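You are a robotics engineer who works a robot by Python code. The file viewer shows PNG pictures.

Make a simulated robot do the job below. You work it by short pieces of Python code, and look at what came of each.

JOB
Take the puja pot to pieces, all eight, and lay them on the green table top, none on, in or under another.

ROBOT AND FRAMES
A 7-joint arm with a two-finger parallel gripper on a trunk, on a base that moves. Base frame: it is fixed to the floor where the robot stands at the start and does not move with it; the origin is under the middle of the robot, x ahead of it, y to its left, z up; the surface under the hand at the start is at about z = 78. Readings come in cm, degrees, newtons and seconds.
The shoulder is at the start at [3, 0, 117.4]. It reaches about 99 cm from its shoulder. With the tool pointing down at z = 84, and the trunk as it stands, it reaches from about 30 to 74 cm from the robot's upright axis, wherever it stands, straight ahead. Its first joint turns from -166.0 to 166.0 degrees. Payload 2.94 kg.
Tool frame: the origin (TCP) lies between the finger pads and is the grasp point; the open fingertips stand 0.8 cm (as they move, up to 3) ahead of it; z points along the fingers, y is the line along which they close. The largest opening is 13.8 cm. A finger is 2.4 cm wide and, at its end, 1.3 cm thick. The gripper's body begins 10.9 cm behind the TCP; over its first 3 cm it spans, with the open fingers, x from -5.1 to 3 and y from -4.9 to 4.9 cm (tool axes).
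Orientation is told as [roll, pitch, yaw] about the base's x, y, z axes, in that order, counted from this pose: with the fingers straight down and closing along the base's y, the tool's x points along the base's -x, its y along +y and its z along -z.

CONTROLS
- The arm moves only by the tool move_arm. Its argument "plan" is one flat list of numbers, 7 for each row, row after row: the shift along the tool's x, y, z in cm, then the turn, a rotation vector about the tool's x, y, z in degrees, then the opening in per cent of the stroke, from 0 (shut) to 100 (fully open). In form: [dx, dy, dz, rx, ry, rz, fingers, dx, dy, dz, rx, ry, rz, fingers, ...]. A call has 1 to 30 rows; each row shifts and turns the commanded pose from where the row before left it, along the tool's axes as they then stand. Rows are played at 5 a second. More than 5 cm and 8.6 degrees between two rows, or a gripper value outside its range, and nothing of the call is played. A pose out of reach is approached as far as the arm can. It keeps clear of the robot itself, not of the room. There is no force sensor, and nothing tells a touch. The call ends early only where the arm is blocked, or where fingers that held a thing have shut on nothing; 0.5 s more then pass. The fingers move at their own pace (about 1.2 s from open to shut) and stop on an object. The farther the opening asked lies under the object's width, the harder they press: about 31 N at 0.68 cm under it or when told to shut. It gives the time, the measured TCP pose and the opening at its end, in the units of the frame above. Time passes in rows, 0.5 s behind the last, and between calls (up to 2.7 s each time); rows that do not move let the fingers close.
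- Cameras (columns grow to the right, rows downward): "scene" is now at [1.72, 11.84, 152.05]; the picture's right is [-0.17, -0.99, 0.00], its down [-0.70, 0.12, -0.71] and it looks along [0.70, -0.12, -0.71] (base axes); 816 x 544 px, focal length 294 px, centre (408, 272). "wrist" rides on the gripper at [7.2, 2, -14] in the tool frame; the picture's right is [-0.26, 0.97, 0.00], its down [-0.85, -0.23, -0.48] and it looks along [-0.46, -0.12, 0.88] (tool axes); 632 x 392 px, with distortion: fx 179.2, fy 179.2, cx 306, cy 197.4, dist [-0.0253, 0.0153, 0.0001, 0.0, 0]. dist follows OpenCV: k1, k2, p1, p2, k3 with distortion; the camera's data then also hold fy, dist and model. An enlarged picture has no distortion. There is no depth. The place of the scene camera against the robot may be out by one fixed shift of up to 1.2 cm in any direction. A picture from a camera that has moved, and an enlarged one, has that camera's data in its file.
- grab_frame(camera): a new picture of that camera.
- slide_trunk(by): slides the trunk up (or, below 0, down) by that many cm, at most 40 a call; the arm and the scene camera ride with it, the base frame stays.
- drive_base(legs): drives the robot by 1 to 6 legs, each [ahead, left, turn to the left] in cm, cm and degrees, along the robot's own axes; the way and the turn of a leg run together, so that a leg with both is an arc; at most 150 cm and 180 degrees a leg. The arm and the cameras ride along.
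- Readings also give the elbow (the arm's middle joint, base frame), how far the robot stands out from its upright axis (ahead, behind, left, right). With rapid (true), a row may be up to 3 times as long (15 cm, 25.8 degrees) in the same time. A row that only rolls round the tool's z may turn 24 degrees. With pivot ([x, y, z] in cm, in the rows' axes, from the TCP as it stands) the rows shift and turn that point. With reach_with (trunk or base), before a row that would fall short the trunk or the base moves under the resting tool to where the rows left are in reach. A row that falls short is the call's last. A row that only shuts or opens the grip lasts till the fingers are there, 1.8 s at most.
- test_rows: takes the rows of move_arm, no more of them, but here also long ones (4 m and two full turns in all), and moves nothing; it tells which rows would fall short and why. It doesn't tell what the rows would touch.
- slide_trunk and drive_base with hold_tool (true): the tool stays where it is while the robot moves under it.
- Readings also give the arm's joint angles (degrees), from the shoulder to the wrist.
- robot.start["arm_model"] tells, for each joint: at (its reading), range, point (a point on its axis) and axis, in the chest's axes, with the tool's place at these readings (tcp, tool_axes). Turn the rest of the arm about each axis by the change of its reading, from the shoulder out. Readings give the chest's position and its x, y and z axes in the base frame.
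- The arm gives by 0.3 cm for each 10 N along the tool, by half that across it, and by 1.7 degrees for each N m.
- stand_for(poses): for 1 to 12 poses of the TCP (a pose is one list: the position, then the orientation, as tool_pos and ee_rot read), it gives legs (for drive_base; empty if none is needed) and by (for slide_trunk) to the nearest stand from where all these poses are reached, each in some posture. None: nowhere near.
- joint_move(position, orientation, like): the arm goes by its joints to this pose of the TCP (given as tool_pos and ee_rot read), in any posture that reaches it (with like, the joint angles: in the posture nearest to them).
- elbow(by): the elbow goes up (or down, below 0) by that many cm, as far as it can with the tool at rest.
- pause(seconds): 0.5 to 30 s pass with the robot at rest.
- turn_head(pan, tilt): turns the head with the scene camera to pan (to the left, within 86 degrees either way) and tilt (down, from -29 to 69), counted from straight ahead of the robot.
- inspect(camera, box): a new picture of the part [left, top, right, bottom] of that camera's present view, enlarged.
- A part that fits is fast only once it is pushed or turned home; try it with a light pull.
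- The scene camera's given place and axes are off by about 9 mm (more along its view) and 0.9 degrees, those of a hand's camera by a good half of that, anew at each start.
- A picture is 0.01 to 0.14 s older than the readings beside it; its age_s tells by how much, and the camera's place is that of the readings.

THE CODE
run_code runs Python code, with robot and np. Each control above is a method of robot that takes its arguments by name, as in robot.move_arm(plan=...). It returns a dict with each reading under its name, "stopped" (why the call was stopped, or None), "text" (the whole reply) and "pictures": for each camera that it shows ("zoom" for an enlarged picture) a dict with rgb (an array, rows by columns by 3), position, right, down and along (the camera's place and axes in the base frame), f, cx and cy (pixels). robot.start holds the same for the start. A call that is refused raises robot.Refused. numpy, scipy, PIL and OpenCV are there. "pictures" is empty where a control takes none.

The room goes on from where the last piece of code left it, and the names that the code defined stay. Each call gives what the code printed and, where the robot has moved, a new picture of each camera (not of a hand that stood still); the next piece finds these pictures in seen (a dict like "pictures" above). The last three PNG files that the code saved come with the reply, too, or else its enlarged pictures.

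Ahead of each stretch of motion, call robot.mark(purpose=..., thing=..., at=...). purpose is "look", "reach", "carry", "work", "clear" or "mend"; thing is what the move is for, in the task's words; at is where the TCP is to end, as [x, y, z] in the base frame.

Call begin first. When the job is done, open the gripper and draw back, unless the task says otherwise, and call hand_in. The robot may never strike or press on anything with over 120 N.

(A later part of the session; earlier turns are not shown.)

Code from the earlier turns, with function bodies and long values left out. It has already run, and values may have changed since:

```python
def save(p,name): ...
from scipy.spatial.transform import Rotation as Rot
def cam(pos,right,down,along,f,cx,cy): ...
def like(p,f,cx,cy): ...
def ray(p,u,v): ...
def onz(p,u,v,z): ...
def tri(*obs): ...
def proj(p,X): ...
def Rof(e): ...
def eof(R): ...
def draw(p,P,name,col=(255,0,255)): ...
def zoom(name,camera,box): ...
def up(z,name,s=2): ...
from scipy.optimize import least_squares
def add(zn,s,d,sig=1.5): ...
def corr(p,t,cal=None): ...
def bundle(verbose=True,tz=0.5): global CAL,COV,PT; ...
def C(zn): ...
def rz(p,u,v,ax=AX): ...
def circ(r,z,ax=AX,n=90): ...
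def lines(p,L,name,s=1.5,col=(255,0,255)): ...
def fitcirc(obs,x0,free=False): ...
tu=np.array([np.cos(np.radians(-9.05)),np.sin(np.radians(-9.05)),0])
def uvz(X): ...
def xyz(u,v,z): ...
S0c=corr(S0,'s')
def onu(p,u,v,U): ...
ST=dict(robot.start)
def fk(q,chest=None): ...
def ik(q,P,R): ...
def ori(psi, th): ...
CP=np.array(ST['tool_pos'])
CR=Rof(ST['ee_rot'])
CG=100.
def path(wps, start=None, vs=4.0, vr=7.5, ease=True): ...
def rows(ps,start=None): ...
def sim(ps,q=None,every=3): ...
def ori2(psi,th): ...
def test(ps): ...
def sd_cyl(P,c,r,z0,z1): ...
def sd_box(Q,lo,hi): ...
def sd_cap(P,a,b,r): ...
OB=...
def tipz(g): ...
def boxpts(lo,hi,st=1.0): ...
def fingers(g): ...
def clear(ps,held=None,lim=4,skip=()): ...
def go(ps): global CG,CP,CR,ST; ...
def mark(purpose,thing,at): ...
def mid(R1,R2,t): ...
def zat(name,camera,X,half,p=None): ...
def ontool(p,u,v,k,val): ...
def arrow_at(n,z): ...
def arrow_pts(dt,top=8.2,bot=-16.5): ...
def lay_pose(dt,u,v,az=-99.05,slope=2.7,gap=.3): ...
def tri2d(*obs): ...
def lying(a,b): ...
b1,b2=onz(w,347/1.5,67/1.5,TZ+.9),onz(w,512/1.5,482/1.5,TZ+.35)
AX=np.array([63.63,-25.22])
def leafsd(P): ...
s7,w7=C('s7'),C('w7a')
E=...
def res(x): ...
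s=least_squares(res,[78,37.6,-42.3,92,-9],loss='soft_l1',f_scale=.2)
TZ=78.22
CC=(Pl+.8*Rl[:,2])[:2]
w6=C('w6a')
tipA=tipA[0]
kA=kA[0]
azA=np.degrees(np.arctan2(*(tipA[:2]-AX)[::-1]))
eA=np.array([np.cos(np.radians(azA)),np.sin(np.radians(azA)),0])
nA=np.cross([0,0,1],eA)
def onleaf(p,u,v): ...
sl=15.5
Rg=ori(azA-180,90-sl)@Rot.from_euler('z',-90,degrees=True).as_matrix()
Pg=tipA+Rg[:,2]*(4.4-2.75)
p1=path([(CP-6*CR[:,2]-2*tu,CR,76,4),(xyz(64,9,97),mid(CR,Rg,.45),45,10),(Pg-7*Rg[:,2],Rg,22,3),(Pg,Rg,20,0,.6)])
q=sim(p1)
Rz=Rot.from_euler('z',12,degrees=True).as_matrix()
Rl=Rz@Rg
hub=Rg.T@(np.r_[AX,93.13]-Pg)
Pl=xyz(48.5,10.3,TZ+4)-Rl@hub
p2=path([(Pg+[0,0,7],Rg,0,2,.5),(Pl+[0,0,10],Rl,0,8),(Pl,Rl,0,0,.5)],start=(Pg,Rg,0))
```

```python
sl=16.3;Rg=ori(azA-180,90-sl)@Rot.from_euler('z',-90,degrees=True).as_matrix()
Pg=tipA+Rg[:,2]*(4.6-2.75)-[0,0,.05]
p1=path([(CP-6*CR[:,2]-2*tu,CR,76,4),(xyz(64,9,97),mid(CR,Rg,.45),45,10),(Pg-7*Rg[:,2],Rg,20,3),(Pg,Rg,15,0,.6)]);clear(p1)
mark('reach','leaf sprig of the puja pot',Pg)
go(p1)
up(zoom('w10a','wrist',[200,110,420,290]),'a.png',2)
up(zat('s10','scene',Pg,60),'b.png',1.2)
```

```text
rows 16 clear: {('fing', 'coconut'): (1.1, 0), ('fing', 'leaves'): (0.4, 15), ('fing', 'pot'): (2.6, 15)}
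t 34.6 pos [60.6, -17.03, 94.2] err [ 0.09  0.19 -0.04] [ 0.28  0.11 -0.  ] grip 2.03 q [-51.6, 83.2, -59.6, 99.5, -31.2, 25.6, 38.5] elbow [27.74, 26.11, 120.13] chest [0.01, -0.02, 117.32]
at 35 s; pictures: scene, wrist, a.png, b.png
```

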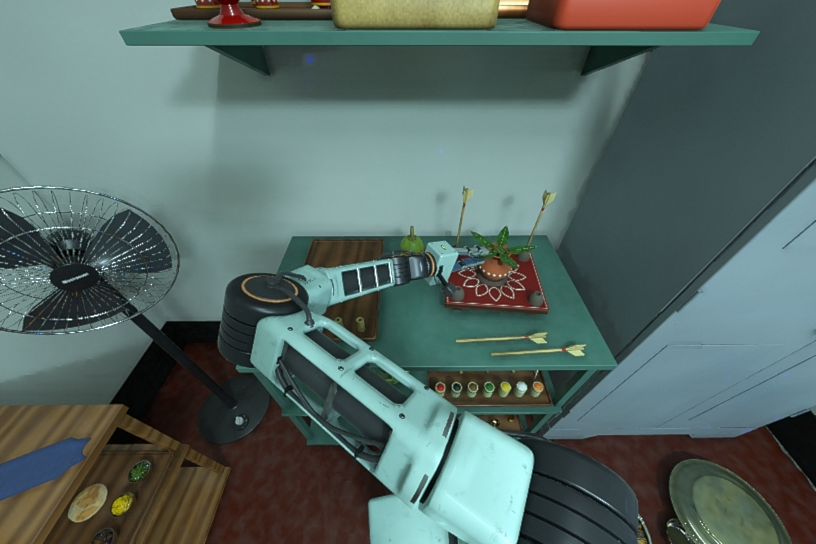

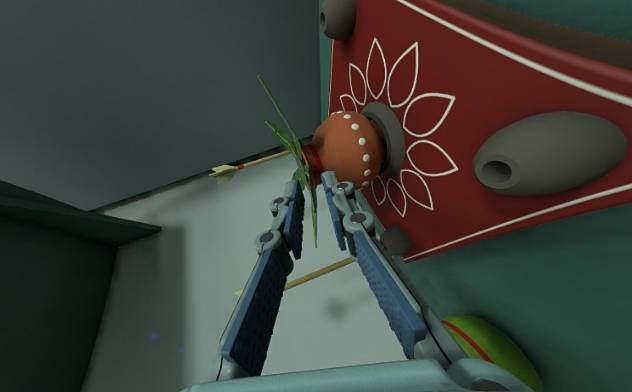

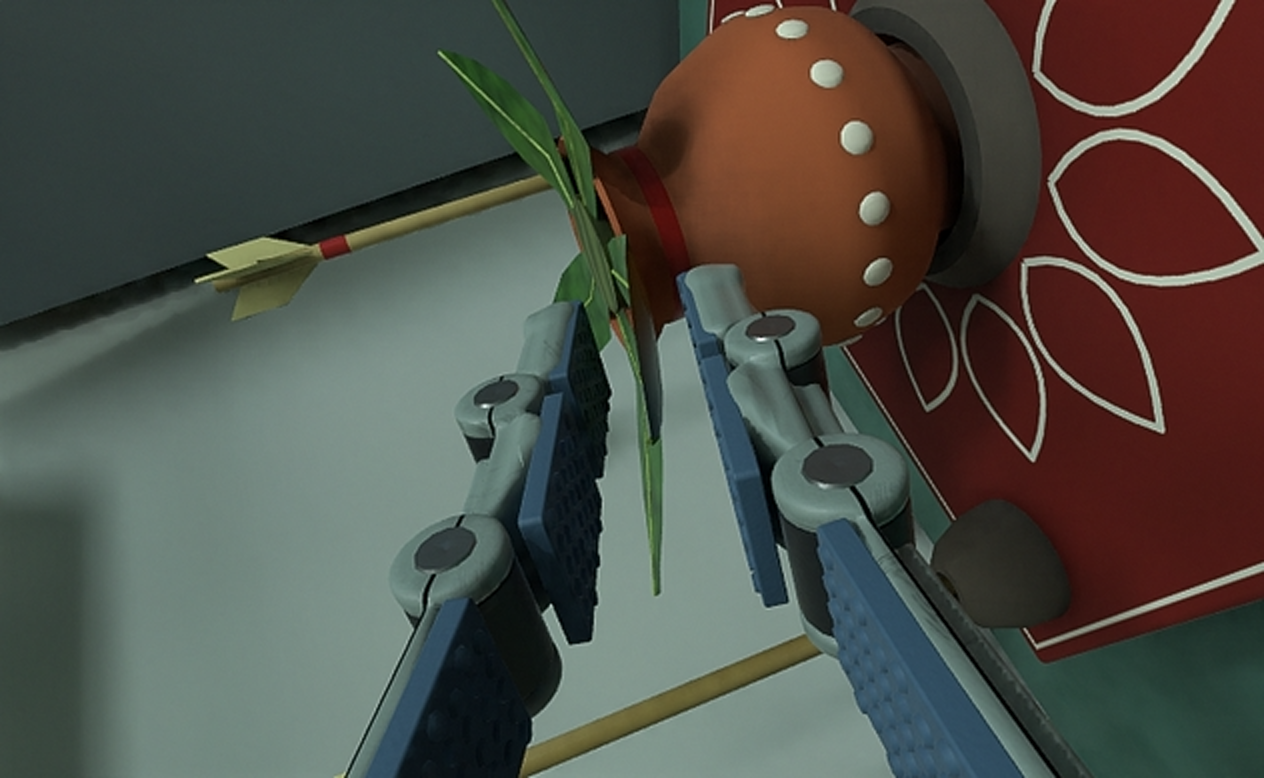

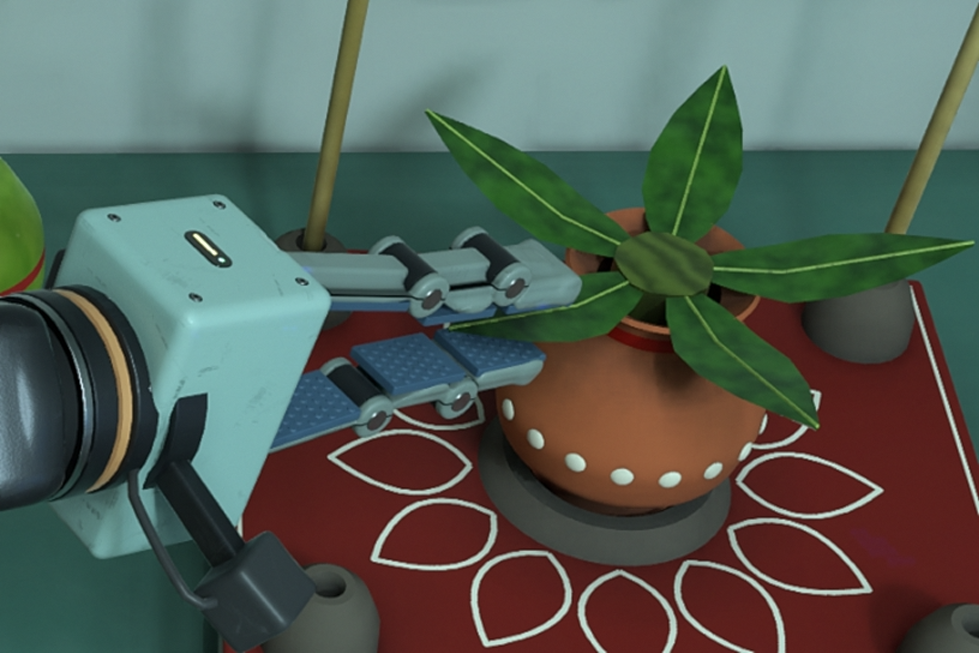

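```python
go([(Pg,Rg,0)])
mark('work','leaf sprig of the puja pot',Pg+[0,0,7])
go(path([(Pg+[0,0,7],Rg,0)],vs=1.6))
up(zoom('w11a','wrist',[200,70,440,270]),'a.png',2)
up(zat('s11','scene',np.r_[AX,95],60),'b.png',1.2)
```

```text
t 35.3 pos [60.58, -17.03, 94.2] err [ 0.07  0.19 -0.04] [ 0.28  0.11 -0.  ] grip 0.26 q [-51.6, 83.2, -59.6, 99.5, -31.2, 25.6, 38.5] elbow [27.74, 26.11, 120.13] chest [-0.01, -0.01, 117.32]
t 37.0 pos [60.53, -17.06, 101.17] err [ 0.02  0.16 -0.07] [-0.07  0.19 -0.  ] grip 0.26 q [-53.1, 74.9, -63.2, 103.3, -33.7, 26.0, 33.1] elbow [26.96, 26.33, 125.04] chest [-0.0, -0.01, 117.32]
at 37 s; pictures: scene, wrist, a.png, b.png
```

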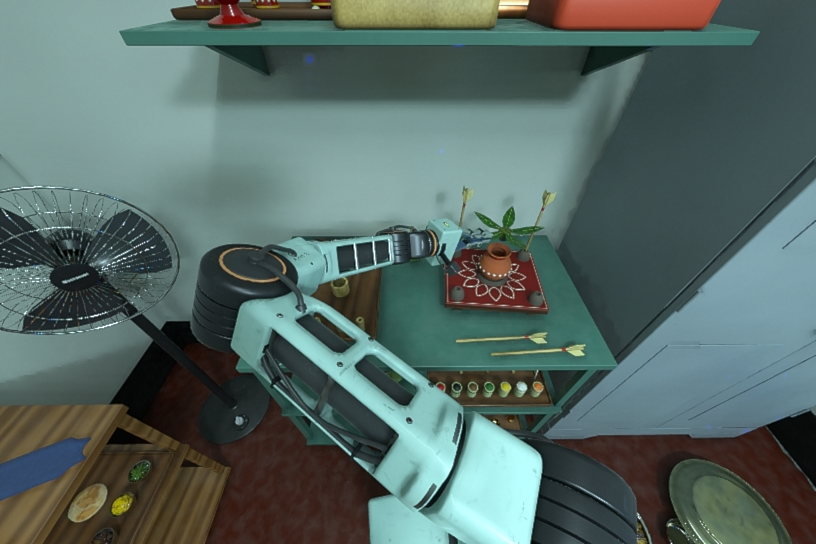

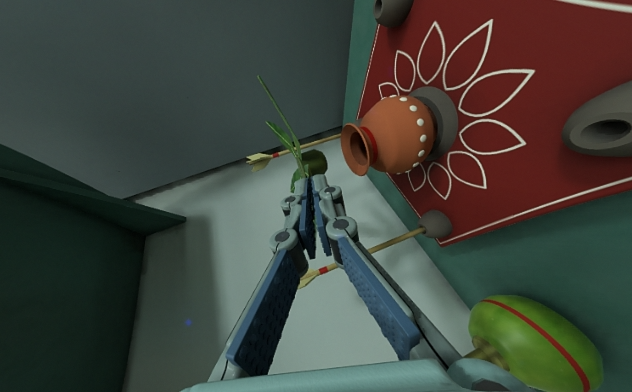

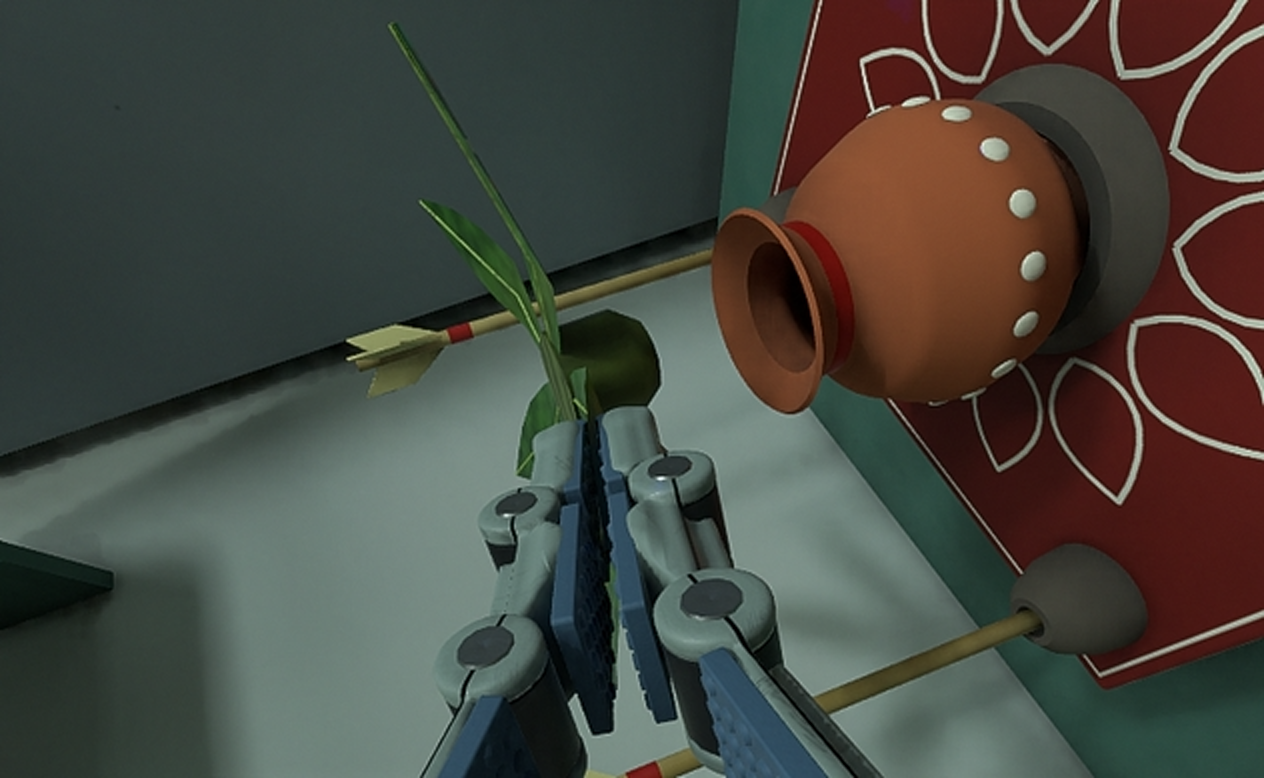

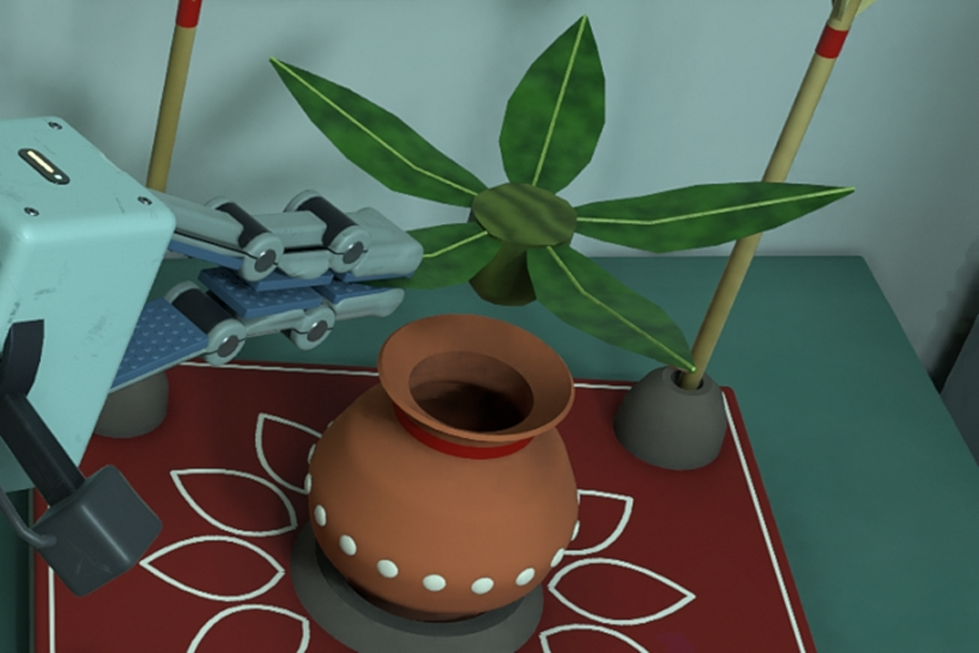

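```python
z=zoom('w11b','wrist',[285,135,345,190]);z['rgb']=(255*(z['rgb']/255.)**.55).astype(np.uint8)
s=zat('s11b','scene',np.r_[AX,97],25);s['rgb']=(255*(s['rgb']/255.)**.55).astype(np.uint8)
s11,w11=C('s11'),C('w11a')
tB=tri((s11,695/1.2,370/1.2),(w11,392/2,25/2));tC=tri((s11,854/1.2,189/1.2),(w11,420/2,202/2));print(tB,tC)
print('E',onz(s11,271/1.2,59/1.2,101.75),'D',onz(s11,585/1.2,15/1.2,101.75),'hub',onz(s11,524/1.2,214/1.2,100.07))
lines(C('w11b'),[circ(1.75,100.07),circ(1.7,96.07)],'a.png',2);lines(C('s11b'),[circ(1.75,100.07),circ(1.7,96.07)],'b.png',1.5)
```

```text
(array([ 53.31, -26.11, 101.66]), [0.08, 0.08]) (array([ 61.06, -35.46, 101.64]), [0.08, 0.08])
E [ 71.66 -18.72 101.75] D [ 72.46 -30.9  101.75] hub [ 63.64 -25.28 100.07]
at 37 s; pictures: a.png, b.png
```

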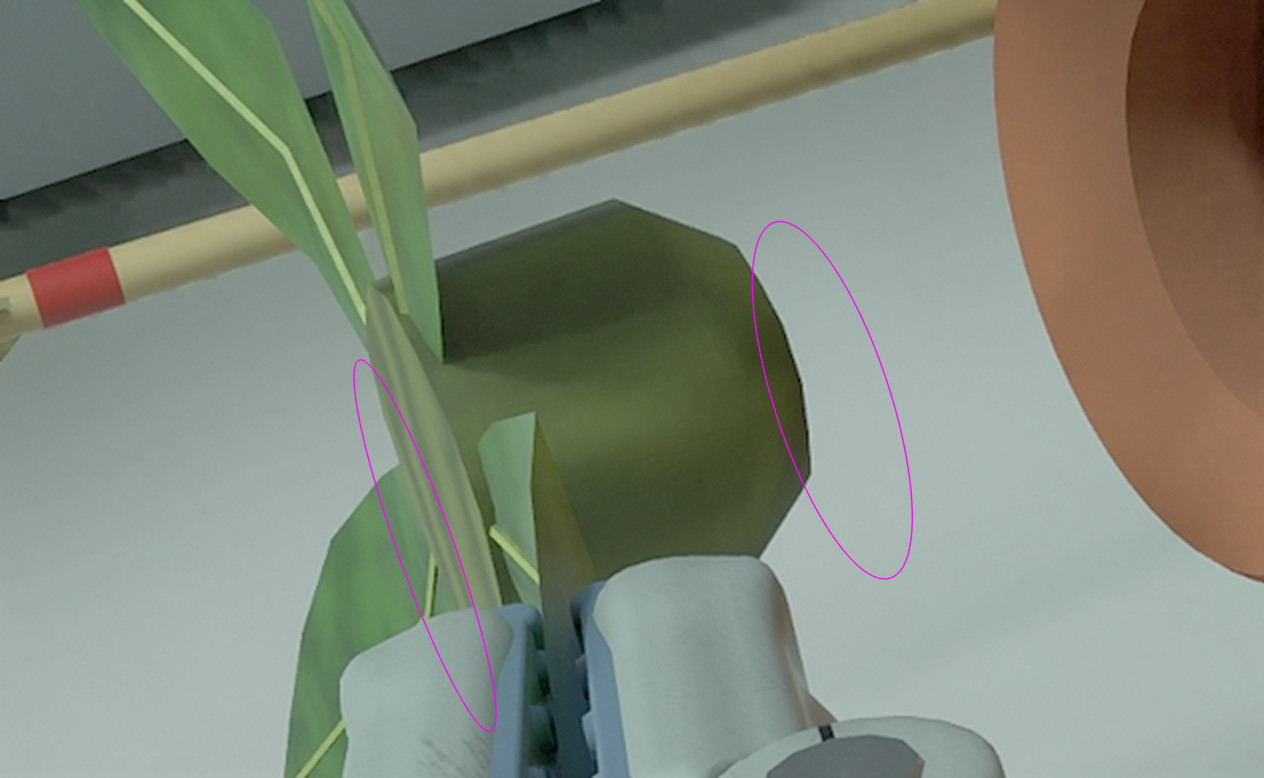

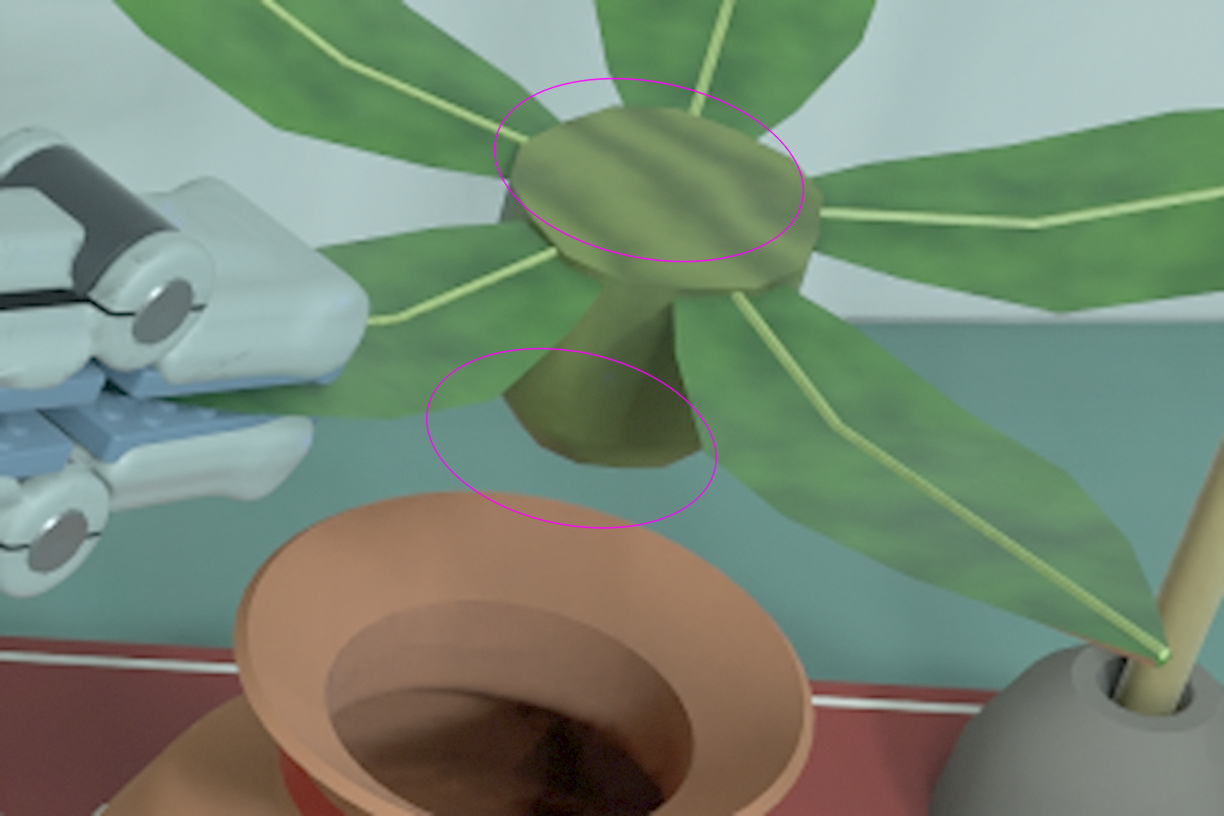

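```python
H=np.array([63.66,-25.28]);wb_,sb_=C('w11b'),C('s11b')
def raycirc(obs,x0):
    def res(x):
        out=[]
        for p,u,v in obs: out.append(np.linalg.norm(proj(p,circ(x[0],x[1],H,2000))-[u,v],axis=1).min()/p['f']*np.linalg.norm(p['position']-np.r_[H,x[1]]))
        return out
    s=least_squares(res,x0,diff_step=1e-4);return s.x,s.fun
print('foot',raycirc([(wb_,u/2,v/2) for u,v in[(737,245),(782,328),(802,385),(811,470)]]+[(sb_,u/1.5,v/1.5) for u,v in[(540,445),(585,465),(660,467),(700,448)]],[1.15,96.9]))
print('top',raycirc([(wb_,u/2,v/2) for u,v in[(373,284),(378,400),(425,560),(450,420),(495,570)]]+[(sb_,u/1.5,v/1.5) for u,v in[(508,182),(620,105),(820,212),(760,289)]],[1.75,100]))
Rz=Rot.from_euler('z',12,degrees=True).as_matrix();Rl=Rz@Rg;T1=np.array(ST['tool_pos'])
foot=Rg.T@(np.r_[H,96.9]-T1)
sp=[circ(1.15,96.9,H,12),circ(1.75,97.6,H,12)]
for k in range(5):
    a=np.radians(azA+72*k);e=np.array([np.cos(a),np.sin(a),0]);n=np.array([-e[1],e[0],0])
    sp.append([np.r_[H,99.9+max(0,r-4)*.29]+r*e+s*w*n for r,w in[(2,.8),(4,1.5),(6,1.45),(7.5,1.2),(9,.6),(10.4,0)] for s in(-1,1)])
sprig=(np.vstack(sp)-T1)@Rg
del OB['leaves']
Pl=xyz(48.5,10.0,TZ)-Rl@foot
p2=path([(Pl+[0,0,11],Rl,0,9),(Pl,Rl,0,0,.45)]);clear(p2,sprig);sim(p2);test(p2);print(Pl)
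print('tray corner',uvz(tri((C('w0tray'),122/2,432/2),(C('s0tray'),1190/1.5,428/1.5))[0]))
```

```text
foot (array([ 1.14, 96.78]), array([0.17, 0.06, 0.06, 0.02, 0.13, 0.13, 0.08, 0.07]))
top (array([ 1.82, 99.88]), array([0.11, 0.04, 0.01, 0.07, 0.02, 0.09, 0.12, 0.01, 0.11]))
rows 15 clear: {('held', 'pot'): (2.8, 1), ('held', 'FL'): (3.0, 0), ('held', 'table'): (0.0, 14), ('body', 'table'): (2.6, 14), ('fing', 'table'): (1.9, 14), ('fing', 'tray'): (3.3, 14), ('held', 'tray'): (3.7, 14)}
0 [-56.  75. -63. 106. -33.  26.  34.] tcp [ 61.  -6. 101.] elb [ 21.  31. 125.] wr [ 48.  16. 108.] 
3 [-72.  76. -60. 114. -31.  29.  40.] tcp [54.  2. 98.] elb [ 12.  35. 125.] wr [ 39.  24. 106.] 
6 [-85.  75. -54. 115. -27.  37.  43.] tcp [47. 11. 95.] elb [  3.  36. 125.] wr [ 31.  31. 103.] 
9 [-90.  79. -48. 111. -23.  42.  47.] tcp [43. 16. 90.] elb [ -0.  36. 122.] wr [25. 36. 98.] 
12 [-89.  85. -44. 105. -20.  43.  50.] tcp [43. 17. 85.] elb [  0.  37. 118.] wr [25. 36. 93.] 
14 [-88.  88. -43. 103. -20.  43.  51.] tcp [43. 17. 82.] elb [  1.  37. 116.] wr [25. 36. 90.] 
test(x1): every row is in reach
[44.7   9.64 82.49]
tray corner [45.88 21.17 79.35]
at 37 s; pictures: scene, wrist
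```

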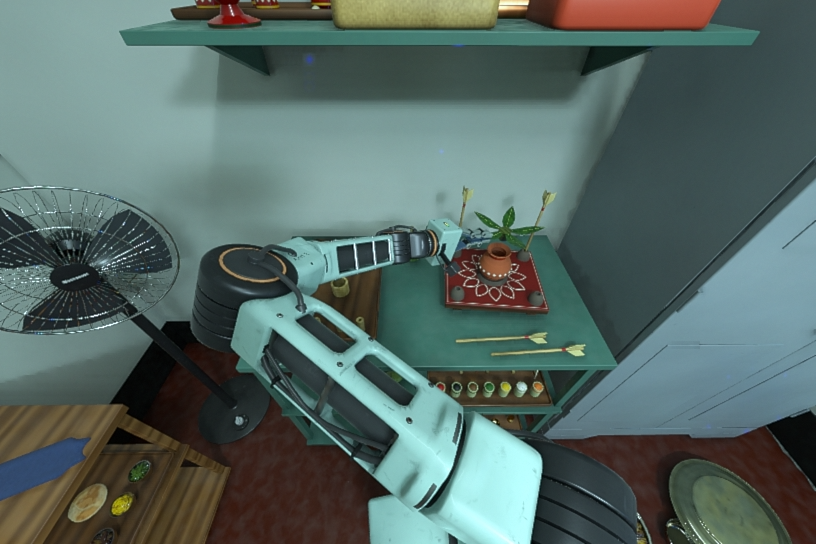

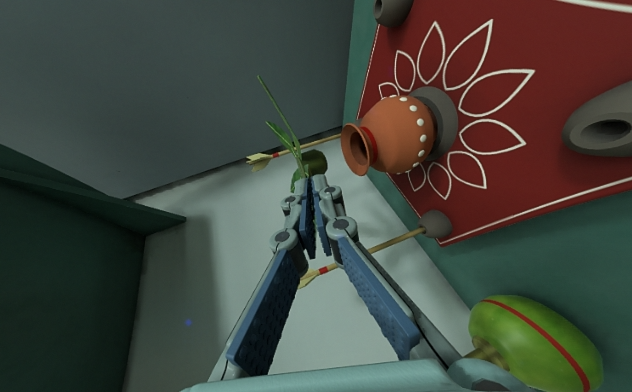

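```python
print('side cupboard corner',[uvz(onz(S0c,127,406,z)) for z in(70,90)])
foot=Rg.T@(np.r_[H,96.8]-T1);Pl=xyz(48.5,10.0,TZ)-Rl@foot
p2=path([(Pl+[0,0,12],Rl,0,9),(Pl,Rl,0,0,.45)]);clear(p2,sprig)
mark('carry','leaf sprig of the puja pot',Pl)
go(p2)
z=zoom('w12a','wrist',[240,110,400,230]);z['rgb']=(255*(z['rgb']/255.)**.65).astype(np.uint8);up(z,'a.png',2)
up(zat('s12','scene',xyz(48.5,10,82),68),'b.png',1.2)
```

```text
side cupboard corner [array([31.33, 87.81, 70.  ]), array([23.79, 69.32, 90.  ])]
rows 15 clear: {('held', 'pot'): (3.0, 1), ('held', 'FL'): (3.0, 0), ('held', 'table'): (0.1, 14), ('body', 'table'): (2.7, 14), ('fing', 'table'): (2.0, 14), ('fing', 'tray'): (3.3, 14), ('held', 'tray'): (3.7, 14)}
t 40.4 pos [44.69, 9.81, 82.57] err [-0.01  0.17 -0.02] [-0.03  0.22  0.1 ] grip 0.26 q [-87.8, 88.2, -42.9, 102.6, -19.8, 43.3, 51.4] elbow [6.5, 36.08, 115.95] chest [-0.01, -0.01, 117.32]
at 40 s; pictures: scene, wrist, a.png, b.png
```

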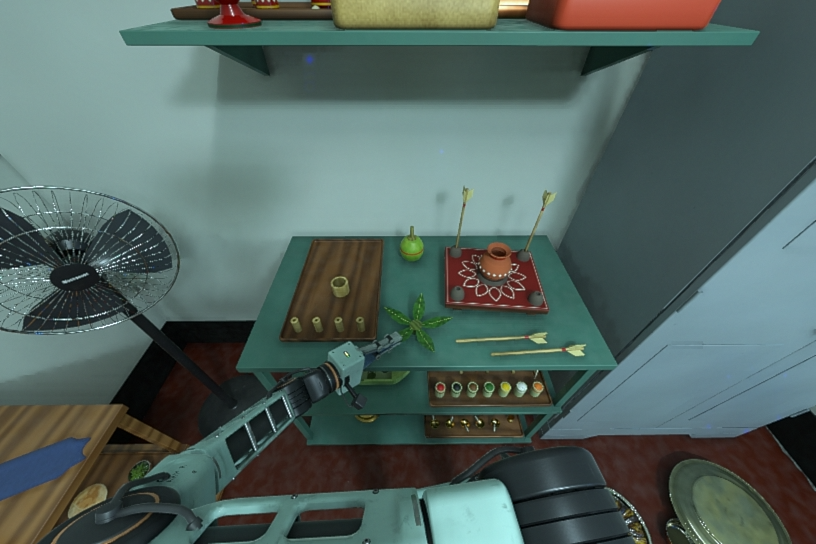

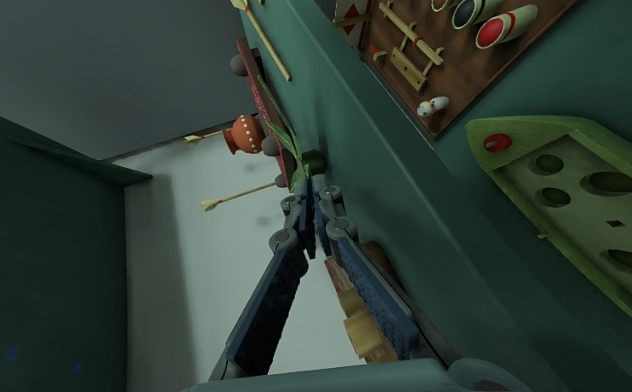

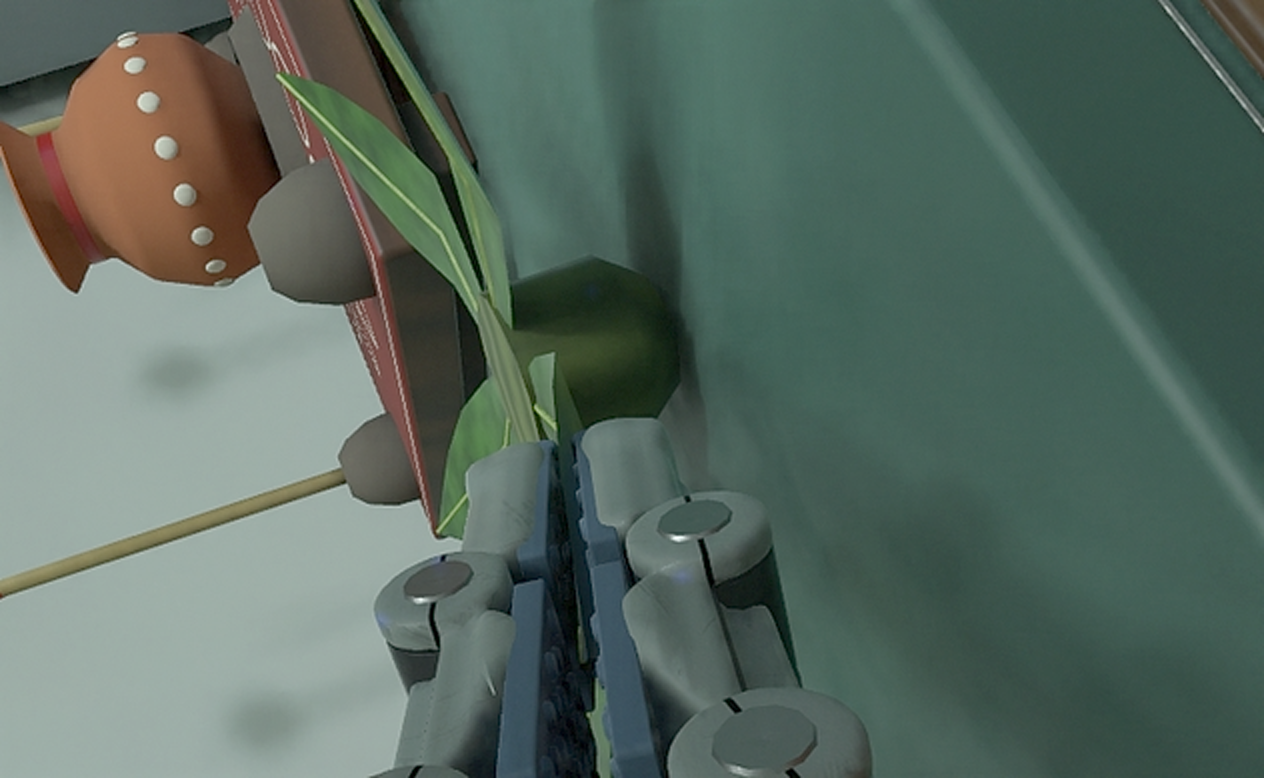

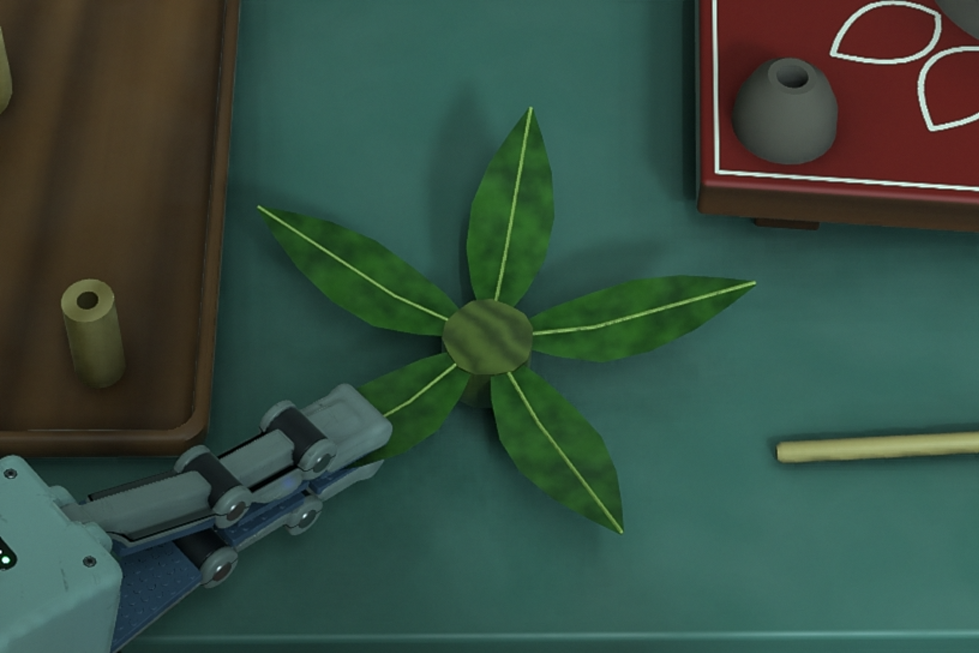

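```python
mark('clear','leaf sprig of the puja pot',Pl)
Pl=Pl-[0,0,.08]
go([(Pl,Rl,15)])
z=zoom('w13a','wrist',[240,110,400,230]);z['rgb']=(255*(z['rgb']/255.)**.65).astype(np.uint8);up(z,'a.png',1.5)
up(zat('s13','scene',np.r_[AX,88],34),'b.png',1.5)
SPW=Pl+sprig@Rl.T
from scipy.spatial import cKDTree
_t=cKDTree(SPW);OB['sprig']=lambda P:_t.query(P)[0]-.3
sil=[(C('w11a'),u/2,v/2) for u,v in[(790,205),(802,178),(835,145),(868,116),(940,99),(832,376),(860,390),(890,400),(960,400),(1040,325),(1070,275)]]+[(C('w12a'),u/2,v/2) for u,v in[(57,127),(73,82),(110,48),(150,32),(180,34),(230,66),(110,258),(150,277),(200,285),(243,279),(40,133),(90,263)]]
for z in np.arange(83,92.5,.5): print(z,round(min(np.linalg.norm(onz(p,u,v,z)[:2]-AX) for p,u,v in sil),2),end=' | ')
print();print([rz(p,u,v,AX) for p,u,v in sil[11:]])
print('neck inner',fitcirc([(C('s11b'),u/1.5,v/1.5) for u,v in[(327,690),(480,600),(693,745)]]+[(C('w11a'),u/2,v/2) for u,v in[(748,285),(770,242),(803,372)]],[2,92]))
```

```text
t 41.0 pos [44.69, 9.81, 82.58] err [-0.01  0.17  0.07] [0.06 0.28 0.1 ] grip 2.06 q [-87.8, 88.2, -42.9, 102.7, -19.8, 43.2, 51.4] elbow [7.1, 36.01, 116.13] chest [-0.01, -0.01, 117.32]
83.0 2.98 | 83.5 3.34 | 84.0 3.69 | 84.5 3.9 | 85.0 4.16 | 85.5 4.47 | 86.0 4.82 | 86.5 5.01 | 87.0 4.95 | 87.5 4.8 | 88.0 4.6 | 88.5 4.3 | 89.0 3.92 | 89.5 3.58 | 90.0 3.05 | 90.5 2.71 | 91.0 2.64 | 91.5 2.53 | 92.0 3.3 | 
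[(2.69, 90.59), (4.04, 89.33), (4.8, 87.51), (4.93, 85.84), (4.56, 84.78), (2.96, 83.36), (2.56, 90.73), (3.75, 89.51), (4.68, 87.72), (4.99, 85.96), (2.67, 91.29), (2.5, 91.55)]
neck inner (array([ 2.26, 91.87]), np.float64(0.22770148850480254))
at 41 s; pictures: scene, wrist, a.png, b.png
```

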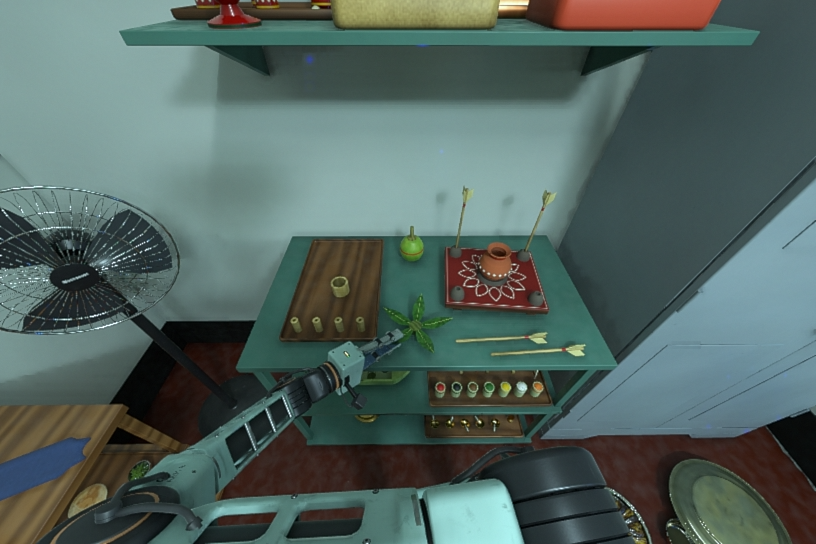

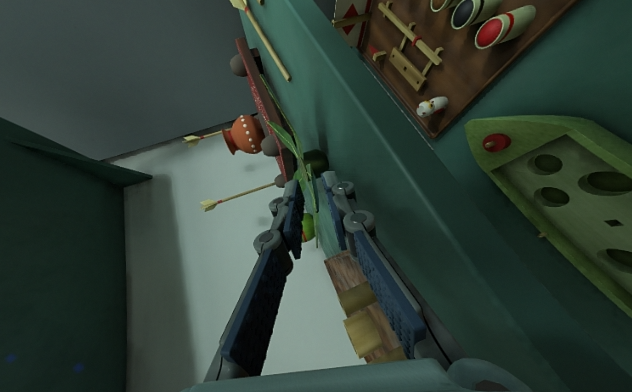

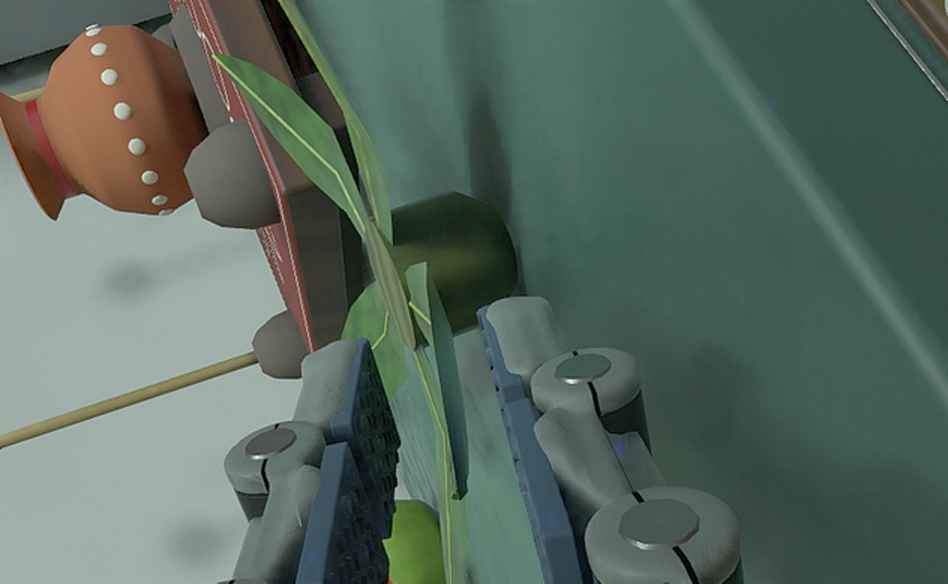

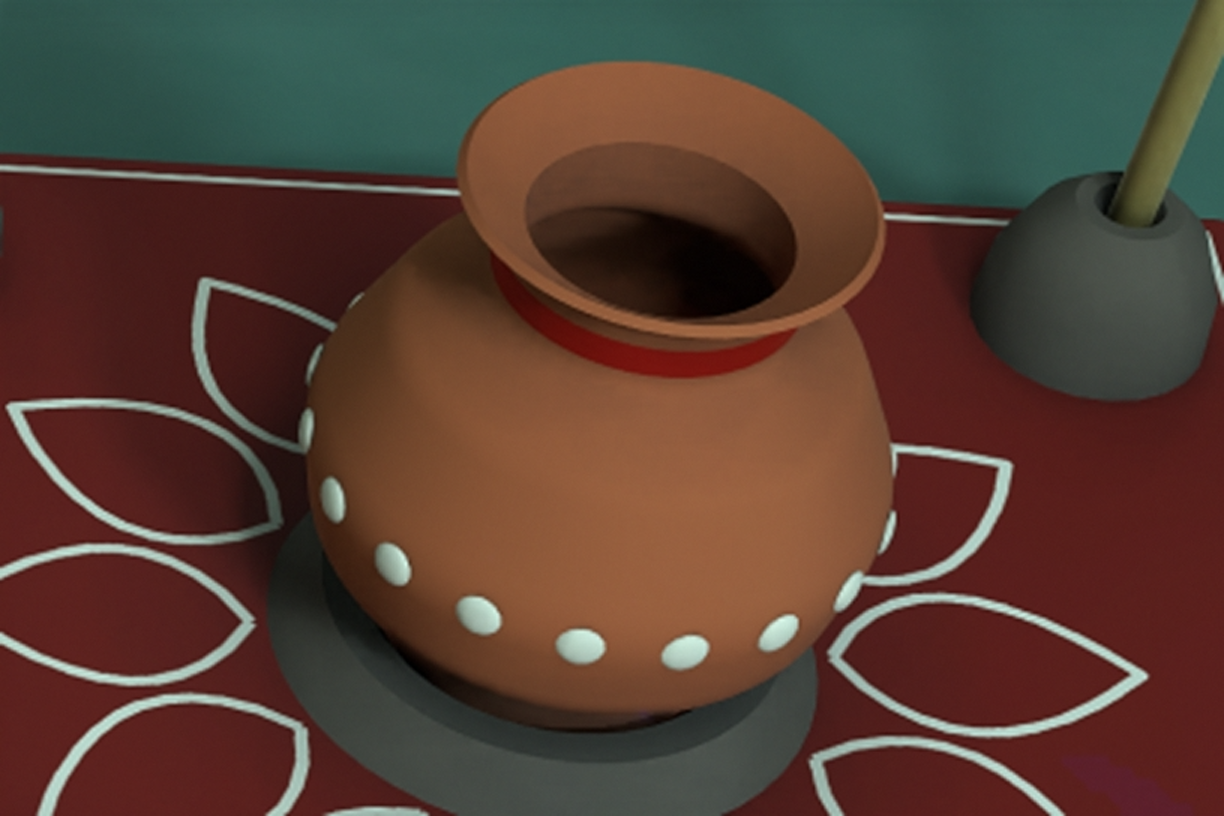

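```python
Rg=ori2(-54,70);A,d=arrow_at('FL',94);Pg=A-1.7*Rg[:,2];dt=Rg.T@d
Pb=CP-7.5*CR[:,2]
p1=path([(Pb,CR,15,2,.7),(xyz(47,16,93),mid(CR,Rg,.25),20,8),(Pg-5*Rg[:,2],Rg,26,2),(Pg,Rg,24,0,.6)]);clear(p1);q=sim(p1);test(p1)
for P,R,g in p1[:6]: print(CR.T@(P-CP))
Pl,Rl=lay_pose(dt,49.3,-18,gap=.3,slope=2)
p2=path([(Pg+6*d,Rg,0,2,.45),(xyz(57,-3,99),mid(Rg,Rl,.4),0,10),(Pl+[0,0,7],Rl,0,4),(Pl,Rl,0,0,.5)],start=(Pg,Rg,0));clear(p2[4:],arrow_pts(dt,13.2,-11.6),skip=['FL']);sim(p2,q);test(p1+p2);clear([(Pl,Rl,15)])
```

```text
rows 18 clear: {('body', 'table'): (3.0, 0), ('fing', 'table'): (1.2, 0), ('fing', 'tray'): (3.5, 0), ('fing', 'sprig'): (0.6, 0), ('fing', 'FL'): (1.0, 17)}
0 [-89.  87. -43. 102. -19.  45.  51.] tcp [42. 18. 83.] elb [  0.  37. 116.] wr [24. 37. 91.] 
3 [-90.  80. -43. 104. -23.  49.  43.] tcp [41. 20. 87.] elb [ -0.  36. 121.] wr [23. 39. 95.] 
6 [-80.  74. -48. 110. -37.  39.  23.] tcp [49. 15. 93.] elb [  6.  36. 125.] wr [ 31.  33. 101.] 
9 [-68.  73. -50. 107. -50.  32.   5.] tcp [57.  9. 94.] elb [ 13.  34. 126.] wr [ 39.  28. 103.] 
12 [-54.  72. -50.  99. -60.  28. -17.] tcp [66.  4. 95.] elb [ 21.  30. 126.] wr [ 48.  22. 104.] 
15 [-38.  72. -46.  86. -65.  28. -40.] tcp [74. -1. 96.] elb [ 28.  25. 126.] wr [ 56.  17. 105.] 
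17 [-34.  75. -46.  81. -65.  27. -41.] tcp [76. -3. 95.] elb [ 31.  23. 124.] wr [ 58.  15. 104.] 
test(x1): every row is in reach
[-0.    0.   -1.37]
[-0.  -0.  -4.1]
[-0.13 -0.51 -6.76]
[-0.95 -3.67 -4.91]
[-1.77 -6.75 -2.67]
[-2.66 -9.44 -0.06]
lay: ends [ 49.3  -26.2   80.21] [49.3  -1.51 79.35]
rows 16 clear: {('held', 'lumps'): (2.6, 3), ('held', 'sprig'): (3.6, 8), ('fing', 'board'): (1.5, 15), ('held', 'board'): (1.5, 14), ('held', 'a1'): (1.0, 15), ('fing', 'table'): (0.4, 15), ('fing', 'a1'): (2.1, 15), ('held', 'table'): (0.2, 15), ('fing', 'lumps'): (3.4, 15)}
0 [-34.  74. -46.  82. -65.  27. -42.] tcp [76. -3. 95.] elb [ 30.  23. 125.] wr [ 58.  15. 105.] 
3 [-35.  63. -45.  88. -63.  27. -48.] tcp [ 74.  -4. 100.] elb [ 29.  22. 131.] wr [ 57.  14. 111.] 
6 [-30.  43. -34. 105. -52.  26. -58.] tcp [63. -3. 99.] elb [ 25.  16. 142.] wr [ 50.  12. 118.] 
9 [ -7.  32. -16. 111. -34.  25. -78.] tcp [57. -6. 97.] elb [ 24.   6. 146.] wr [ 48.   3. 121.] 
12 [  26.   34.    6.  108.  -11.   30. -105.] tcp [ 53. -12.  93.] elb [ 25.  -6. 145.] wr [ 49. -10. 120.] 
15 [  48.   46.   16.   96.    2.   44. -122.] tcp [ 50. -17.  89.] elb [ 26. -16. 140.] wr [ 50. -24. 115.] 
18 [  50.   56.   15.   91.    3.   44. -125.] tcp [ 49. -19.  83.] elb [ 27. -20. 135.] wr [ 50. -27. 108.] 
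19 [  50.   57.   15.   91.    3.   43. -125.] tcp [ 49. -19.  82.] elb [ 28. -20. 134.] wr [ 49. -27. 108.] 
test(x2): every row is in reach
rows 1 clear: {('fing', 'table'): (0.3, 0), ('fing', 'board'): (0.4, 0), ('fing', 'lumps'): (3.1, 0), ('fing', 'a1'): (1.0, 0)}
at 41 s; pictures: scene, wrist
```

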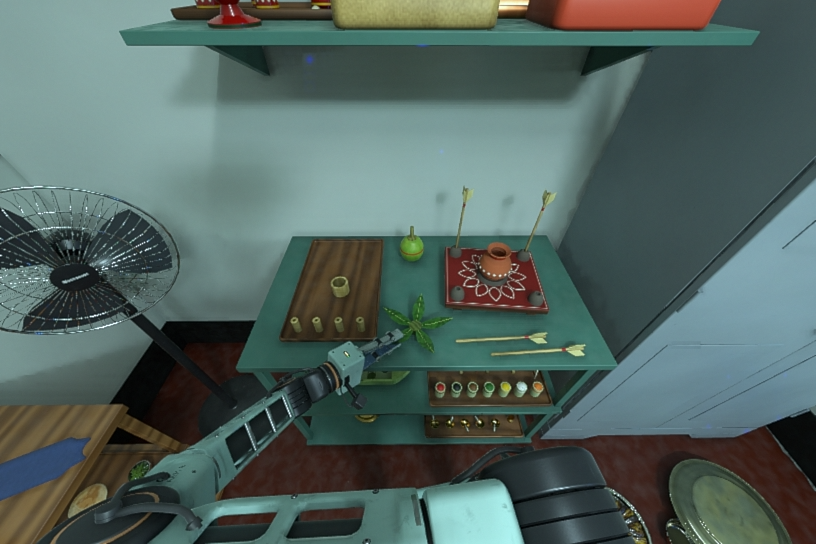

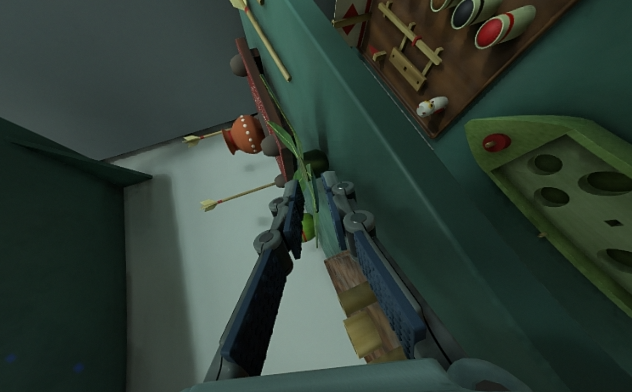

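```python
def dense(ps,start=None,n=3):
    a=start or (CP,CR,CG);out=[]
    for b in ps:
        out+=[(a[0]+(b[0]-a[0])*t,mid(a[1],b[1],t),a[2]+(b[2]-a[2])*t) for t in np.arange(1,n+1)/n];a=b
    return out
p1=path([(Pb,CR,15,2,.7),(Pb+[0.5,0,8],mid(CR,Rg,.1),18,4),(Pg-5*Rg[:,2],Rg,26,2),(Pg,Rg,24,0,.6)]);clear(dense(p1))
for P,R,g in p1[:7]: print(CR.T@(P-CP))
mark('clear','leaf sprig of the puja pot',p1[2][0])
go(p1[:3])
mark('reach','far left arrow of the puja pot',Pg)
go(p1[3:]+[(Pg,Rg,0)])
up(zoom('w14a','wrist',[170,20,470,300]),'a.png',1.5)
```

```text
rows 57 clear: {('body', 'table'): (2.8, 0), ('fing', 'table'): (1.0, 0), ('fing', 'tray'): (3.3, 0), ('fing', 'sprig'): (0.6, 0), ('fing', 'FL'): (1.0, 56)}
[ 0.   -0.   -1.33]
[ 0.    0.   -3.99]
[-0.01 -0.24 -6.72]
[-0.18 -3.27 -8.34]
[-0.58 -6.95 -8.42]
[-1.39 -9.1  -6.08]
[ -2.31 -10.38  -2.87]
t 42.1 pos [41.27, 15.28, 84.69] err [0.06 0.31 0.07] [0.37 0.17 0.1 ] grip 2.06 q [-92.3, 83.2, -41.2, 100.8, -18.5, 51.9, 50.1] elbow [3.81, 36.27, 119.06] chest [-0.0, -0.01, 117.32]
t 46.3 pos [74.55, -15.14, 94.45] err [ 0.05  0.23 -0.13] [ 0.34 -0.31  0.12] grip 0.81 q [-33.7, 74.7, -45.7, 81.3, -65.6, 26.8, -40.4] elbow [33.91, 17.53, 124.7] chest [0.11, -0.06, 117.42]
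at 46 s; pictures: scene, wrist, a.png
```

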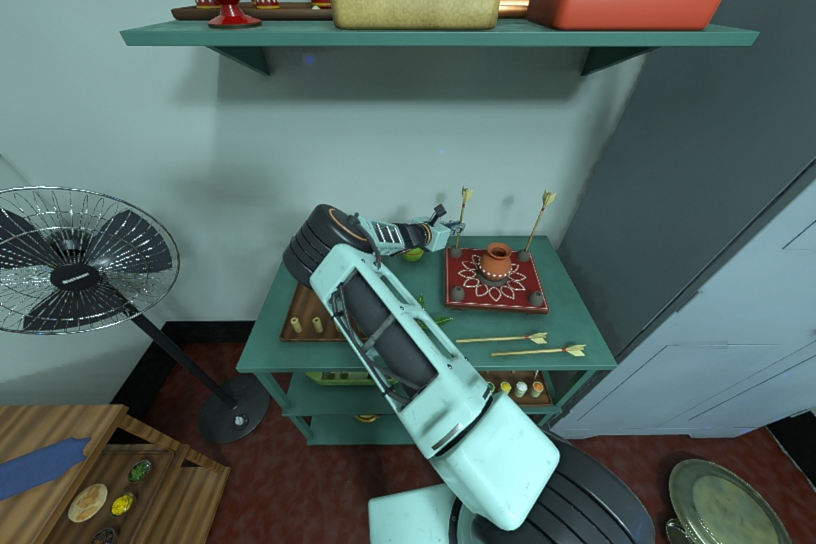

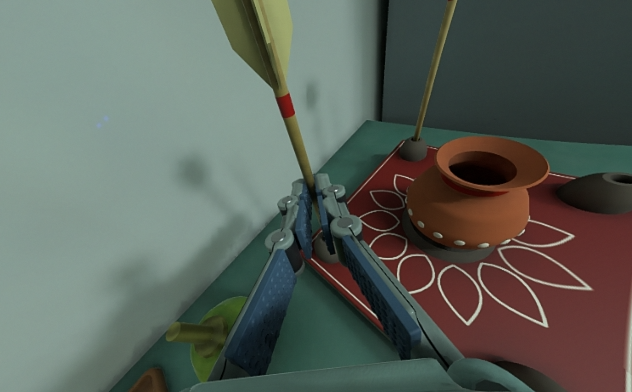

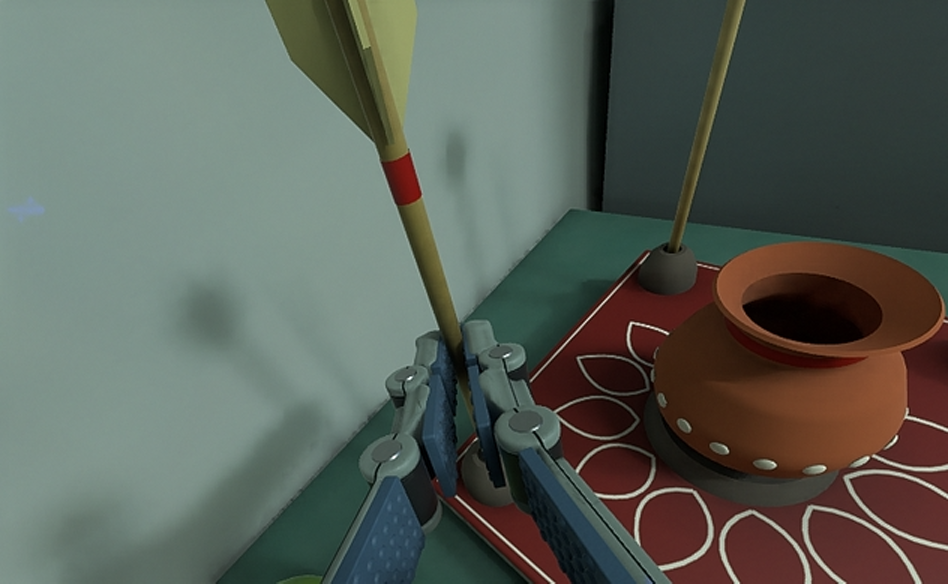

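```python
del OB['FL']
Pl,Rl=lay_pose(dt,49.2,-18,az=-98,gap=.25,slope=1.7)
p2=path([(Pg+6.5*d,Rg,0,2,.45),(xyz(56,-3,99),mid(Rg,Rl,.4),0,10),(Pl+[0,0,7],Rl,0,4),(Pl,Rl,0,0,.5)]);clear(dense(p2)[12:],arrow_pts(dt,13.2,-11.6));clear([(Pl,Rl,14)])
mark('carry','far left arrow of the puja pot',Pl)
go(p2)
mark('clear','far left arrow of the puja pot',Pl)
go([(Pl,Rl,14)])
up(zoom('w15b','wrist',[170,20,470,300]),'b.png',1.5)
```

```text
lay: ends [ 49.35 -26.2   80.13] [48.9  -1.51 79.39]
rows 48 clear: {('held', 'lumps'): (2.6, 13), ('held', 'sprig'): (3.4, 27), ('fing', 'board'): (1.5, 46), ('held', 'board'): (1.5, 47), ('held', 'a1'): (1.1, 47), ('fing', 'table'): (0.3, 47), ('fing', 'a1'): (2.0, 47), ('held', 'table'): (0.1, 47), ('fing', 'lumps'): (3.5, 47)}
rows 1 clear: {('fing', 'table'): (0.2, 0), ('fing', 'board'): (0.6, 0), ('fing', 'lumps'): (3.2, 0), ('fing', 'a1'): (1.0, 0)}
t 50.8 pos [45.67, -25.96, 81.44] err [-0.03  0.07 -0.06] [-0.09  0.01  0.34] grip 0.81 q [50.4, 57.5, 15.8, 90.3, 1.7, 43.3, -125.5] elbow [24.21, -24.09, 134.08] chest [0.09, -0.07, 117.4]
t 51.3 pos [45.69, -25.95, 81.44] err [-0.01  0.08 -0.06] [ 0.21 -0.02  0.14] grip 1.97 q [50.6, 57.6, 16.0, 90.1, 1.8, 43.6, -125.7] elbow [24.15, -24.06, 133.9] chest [0.09, -0.06, 117.4]
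at 51 s; pictures: scene, wrist, b.png
```

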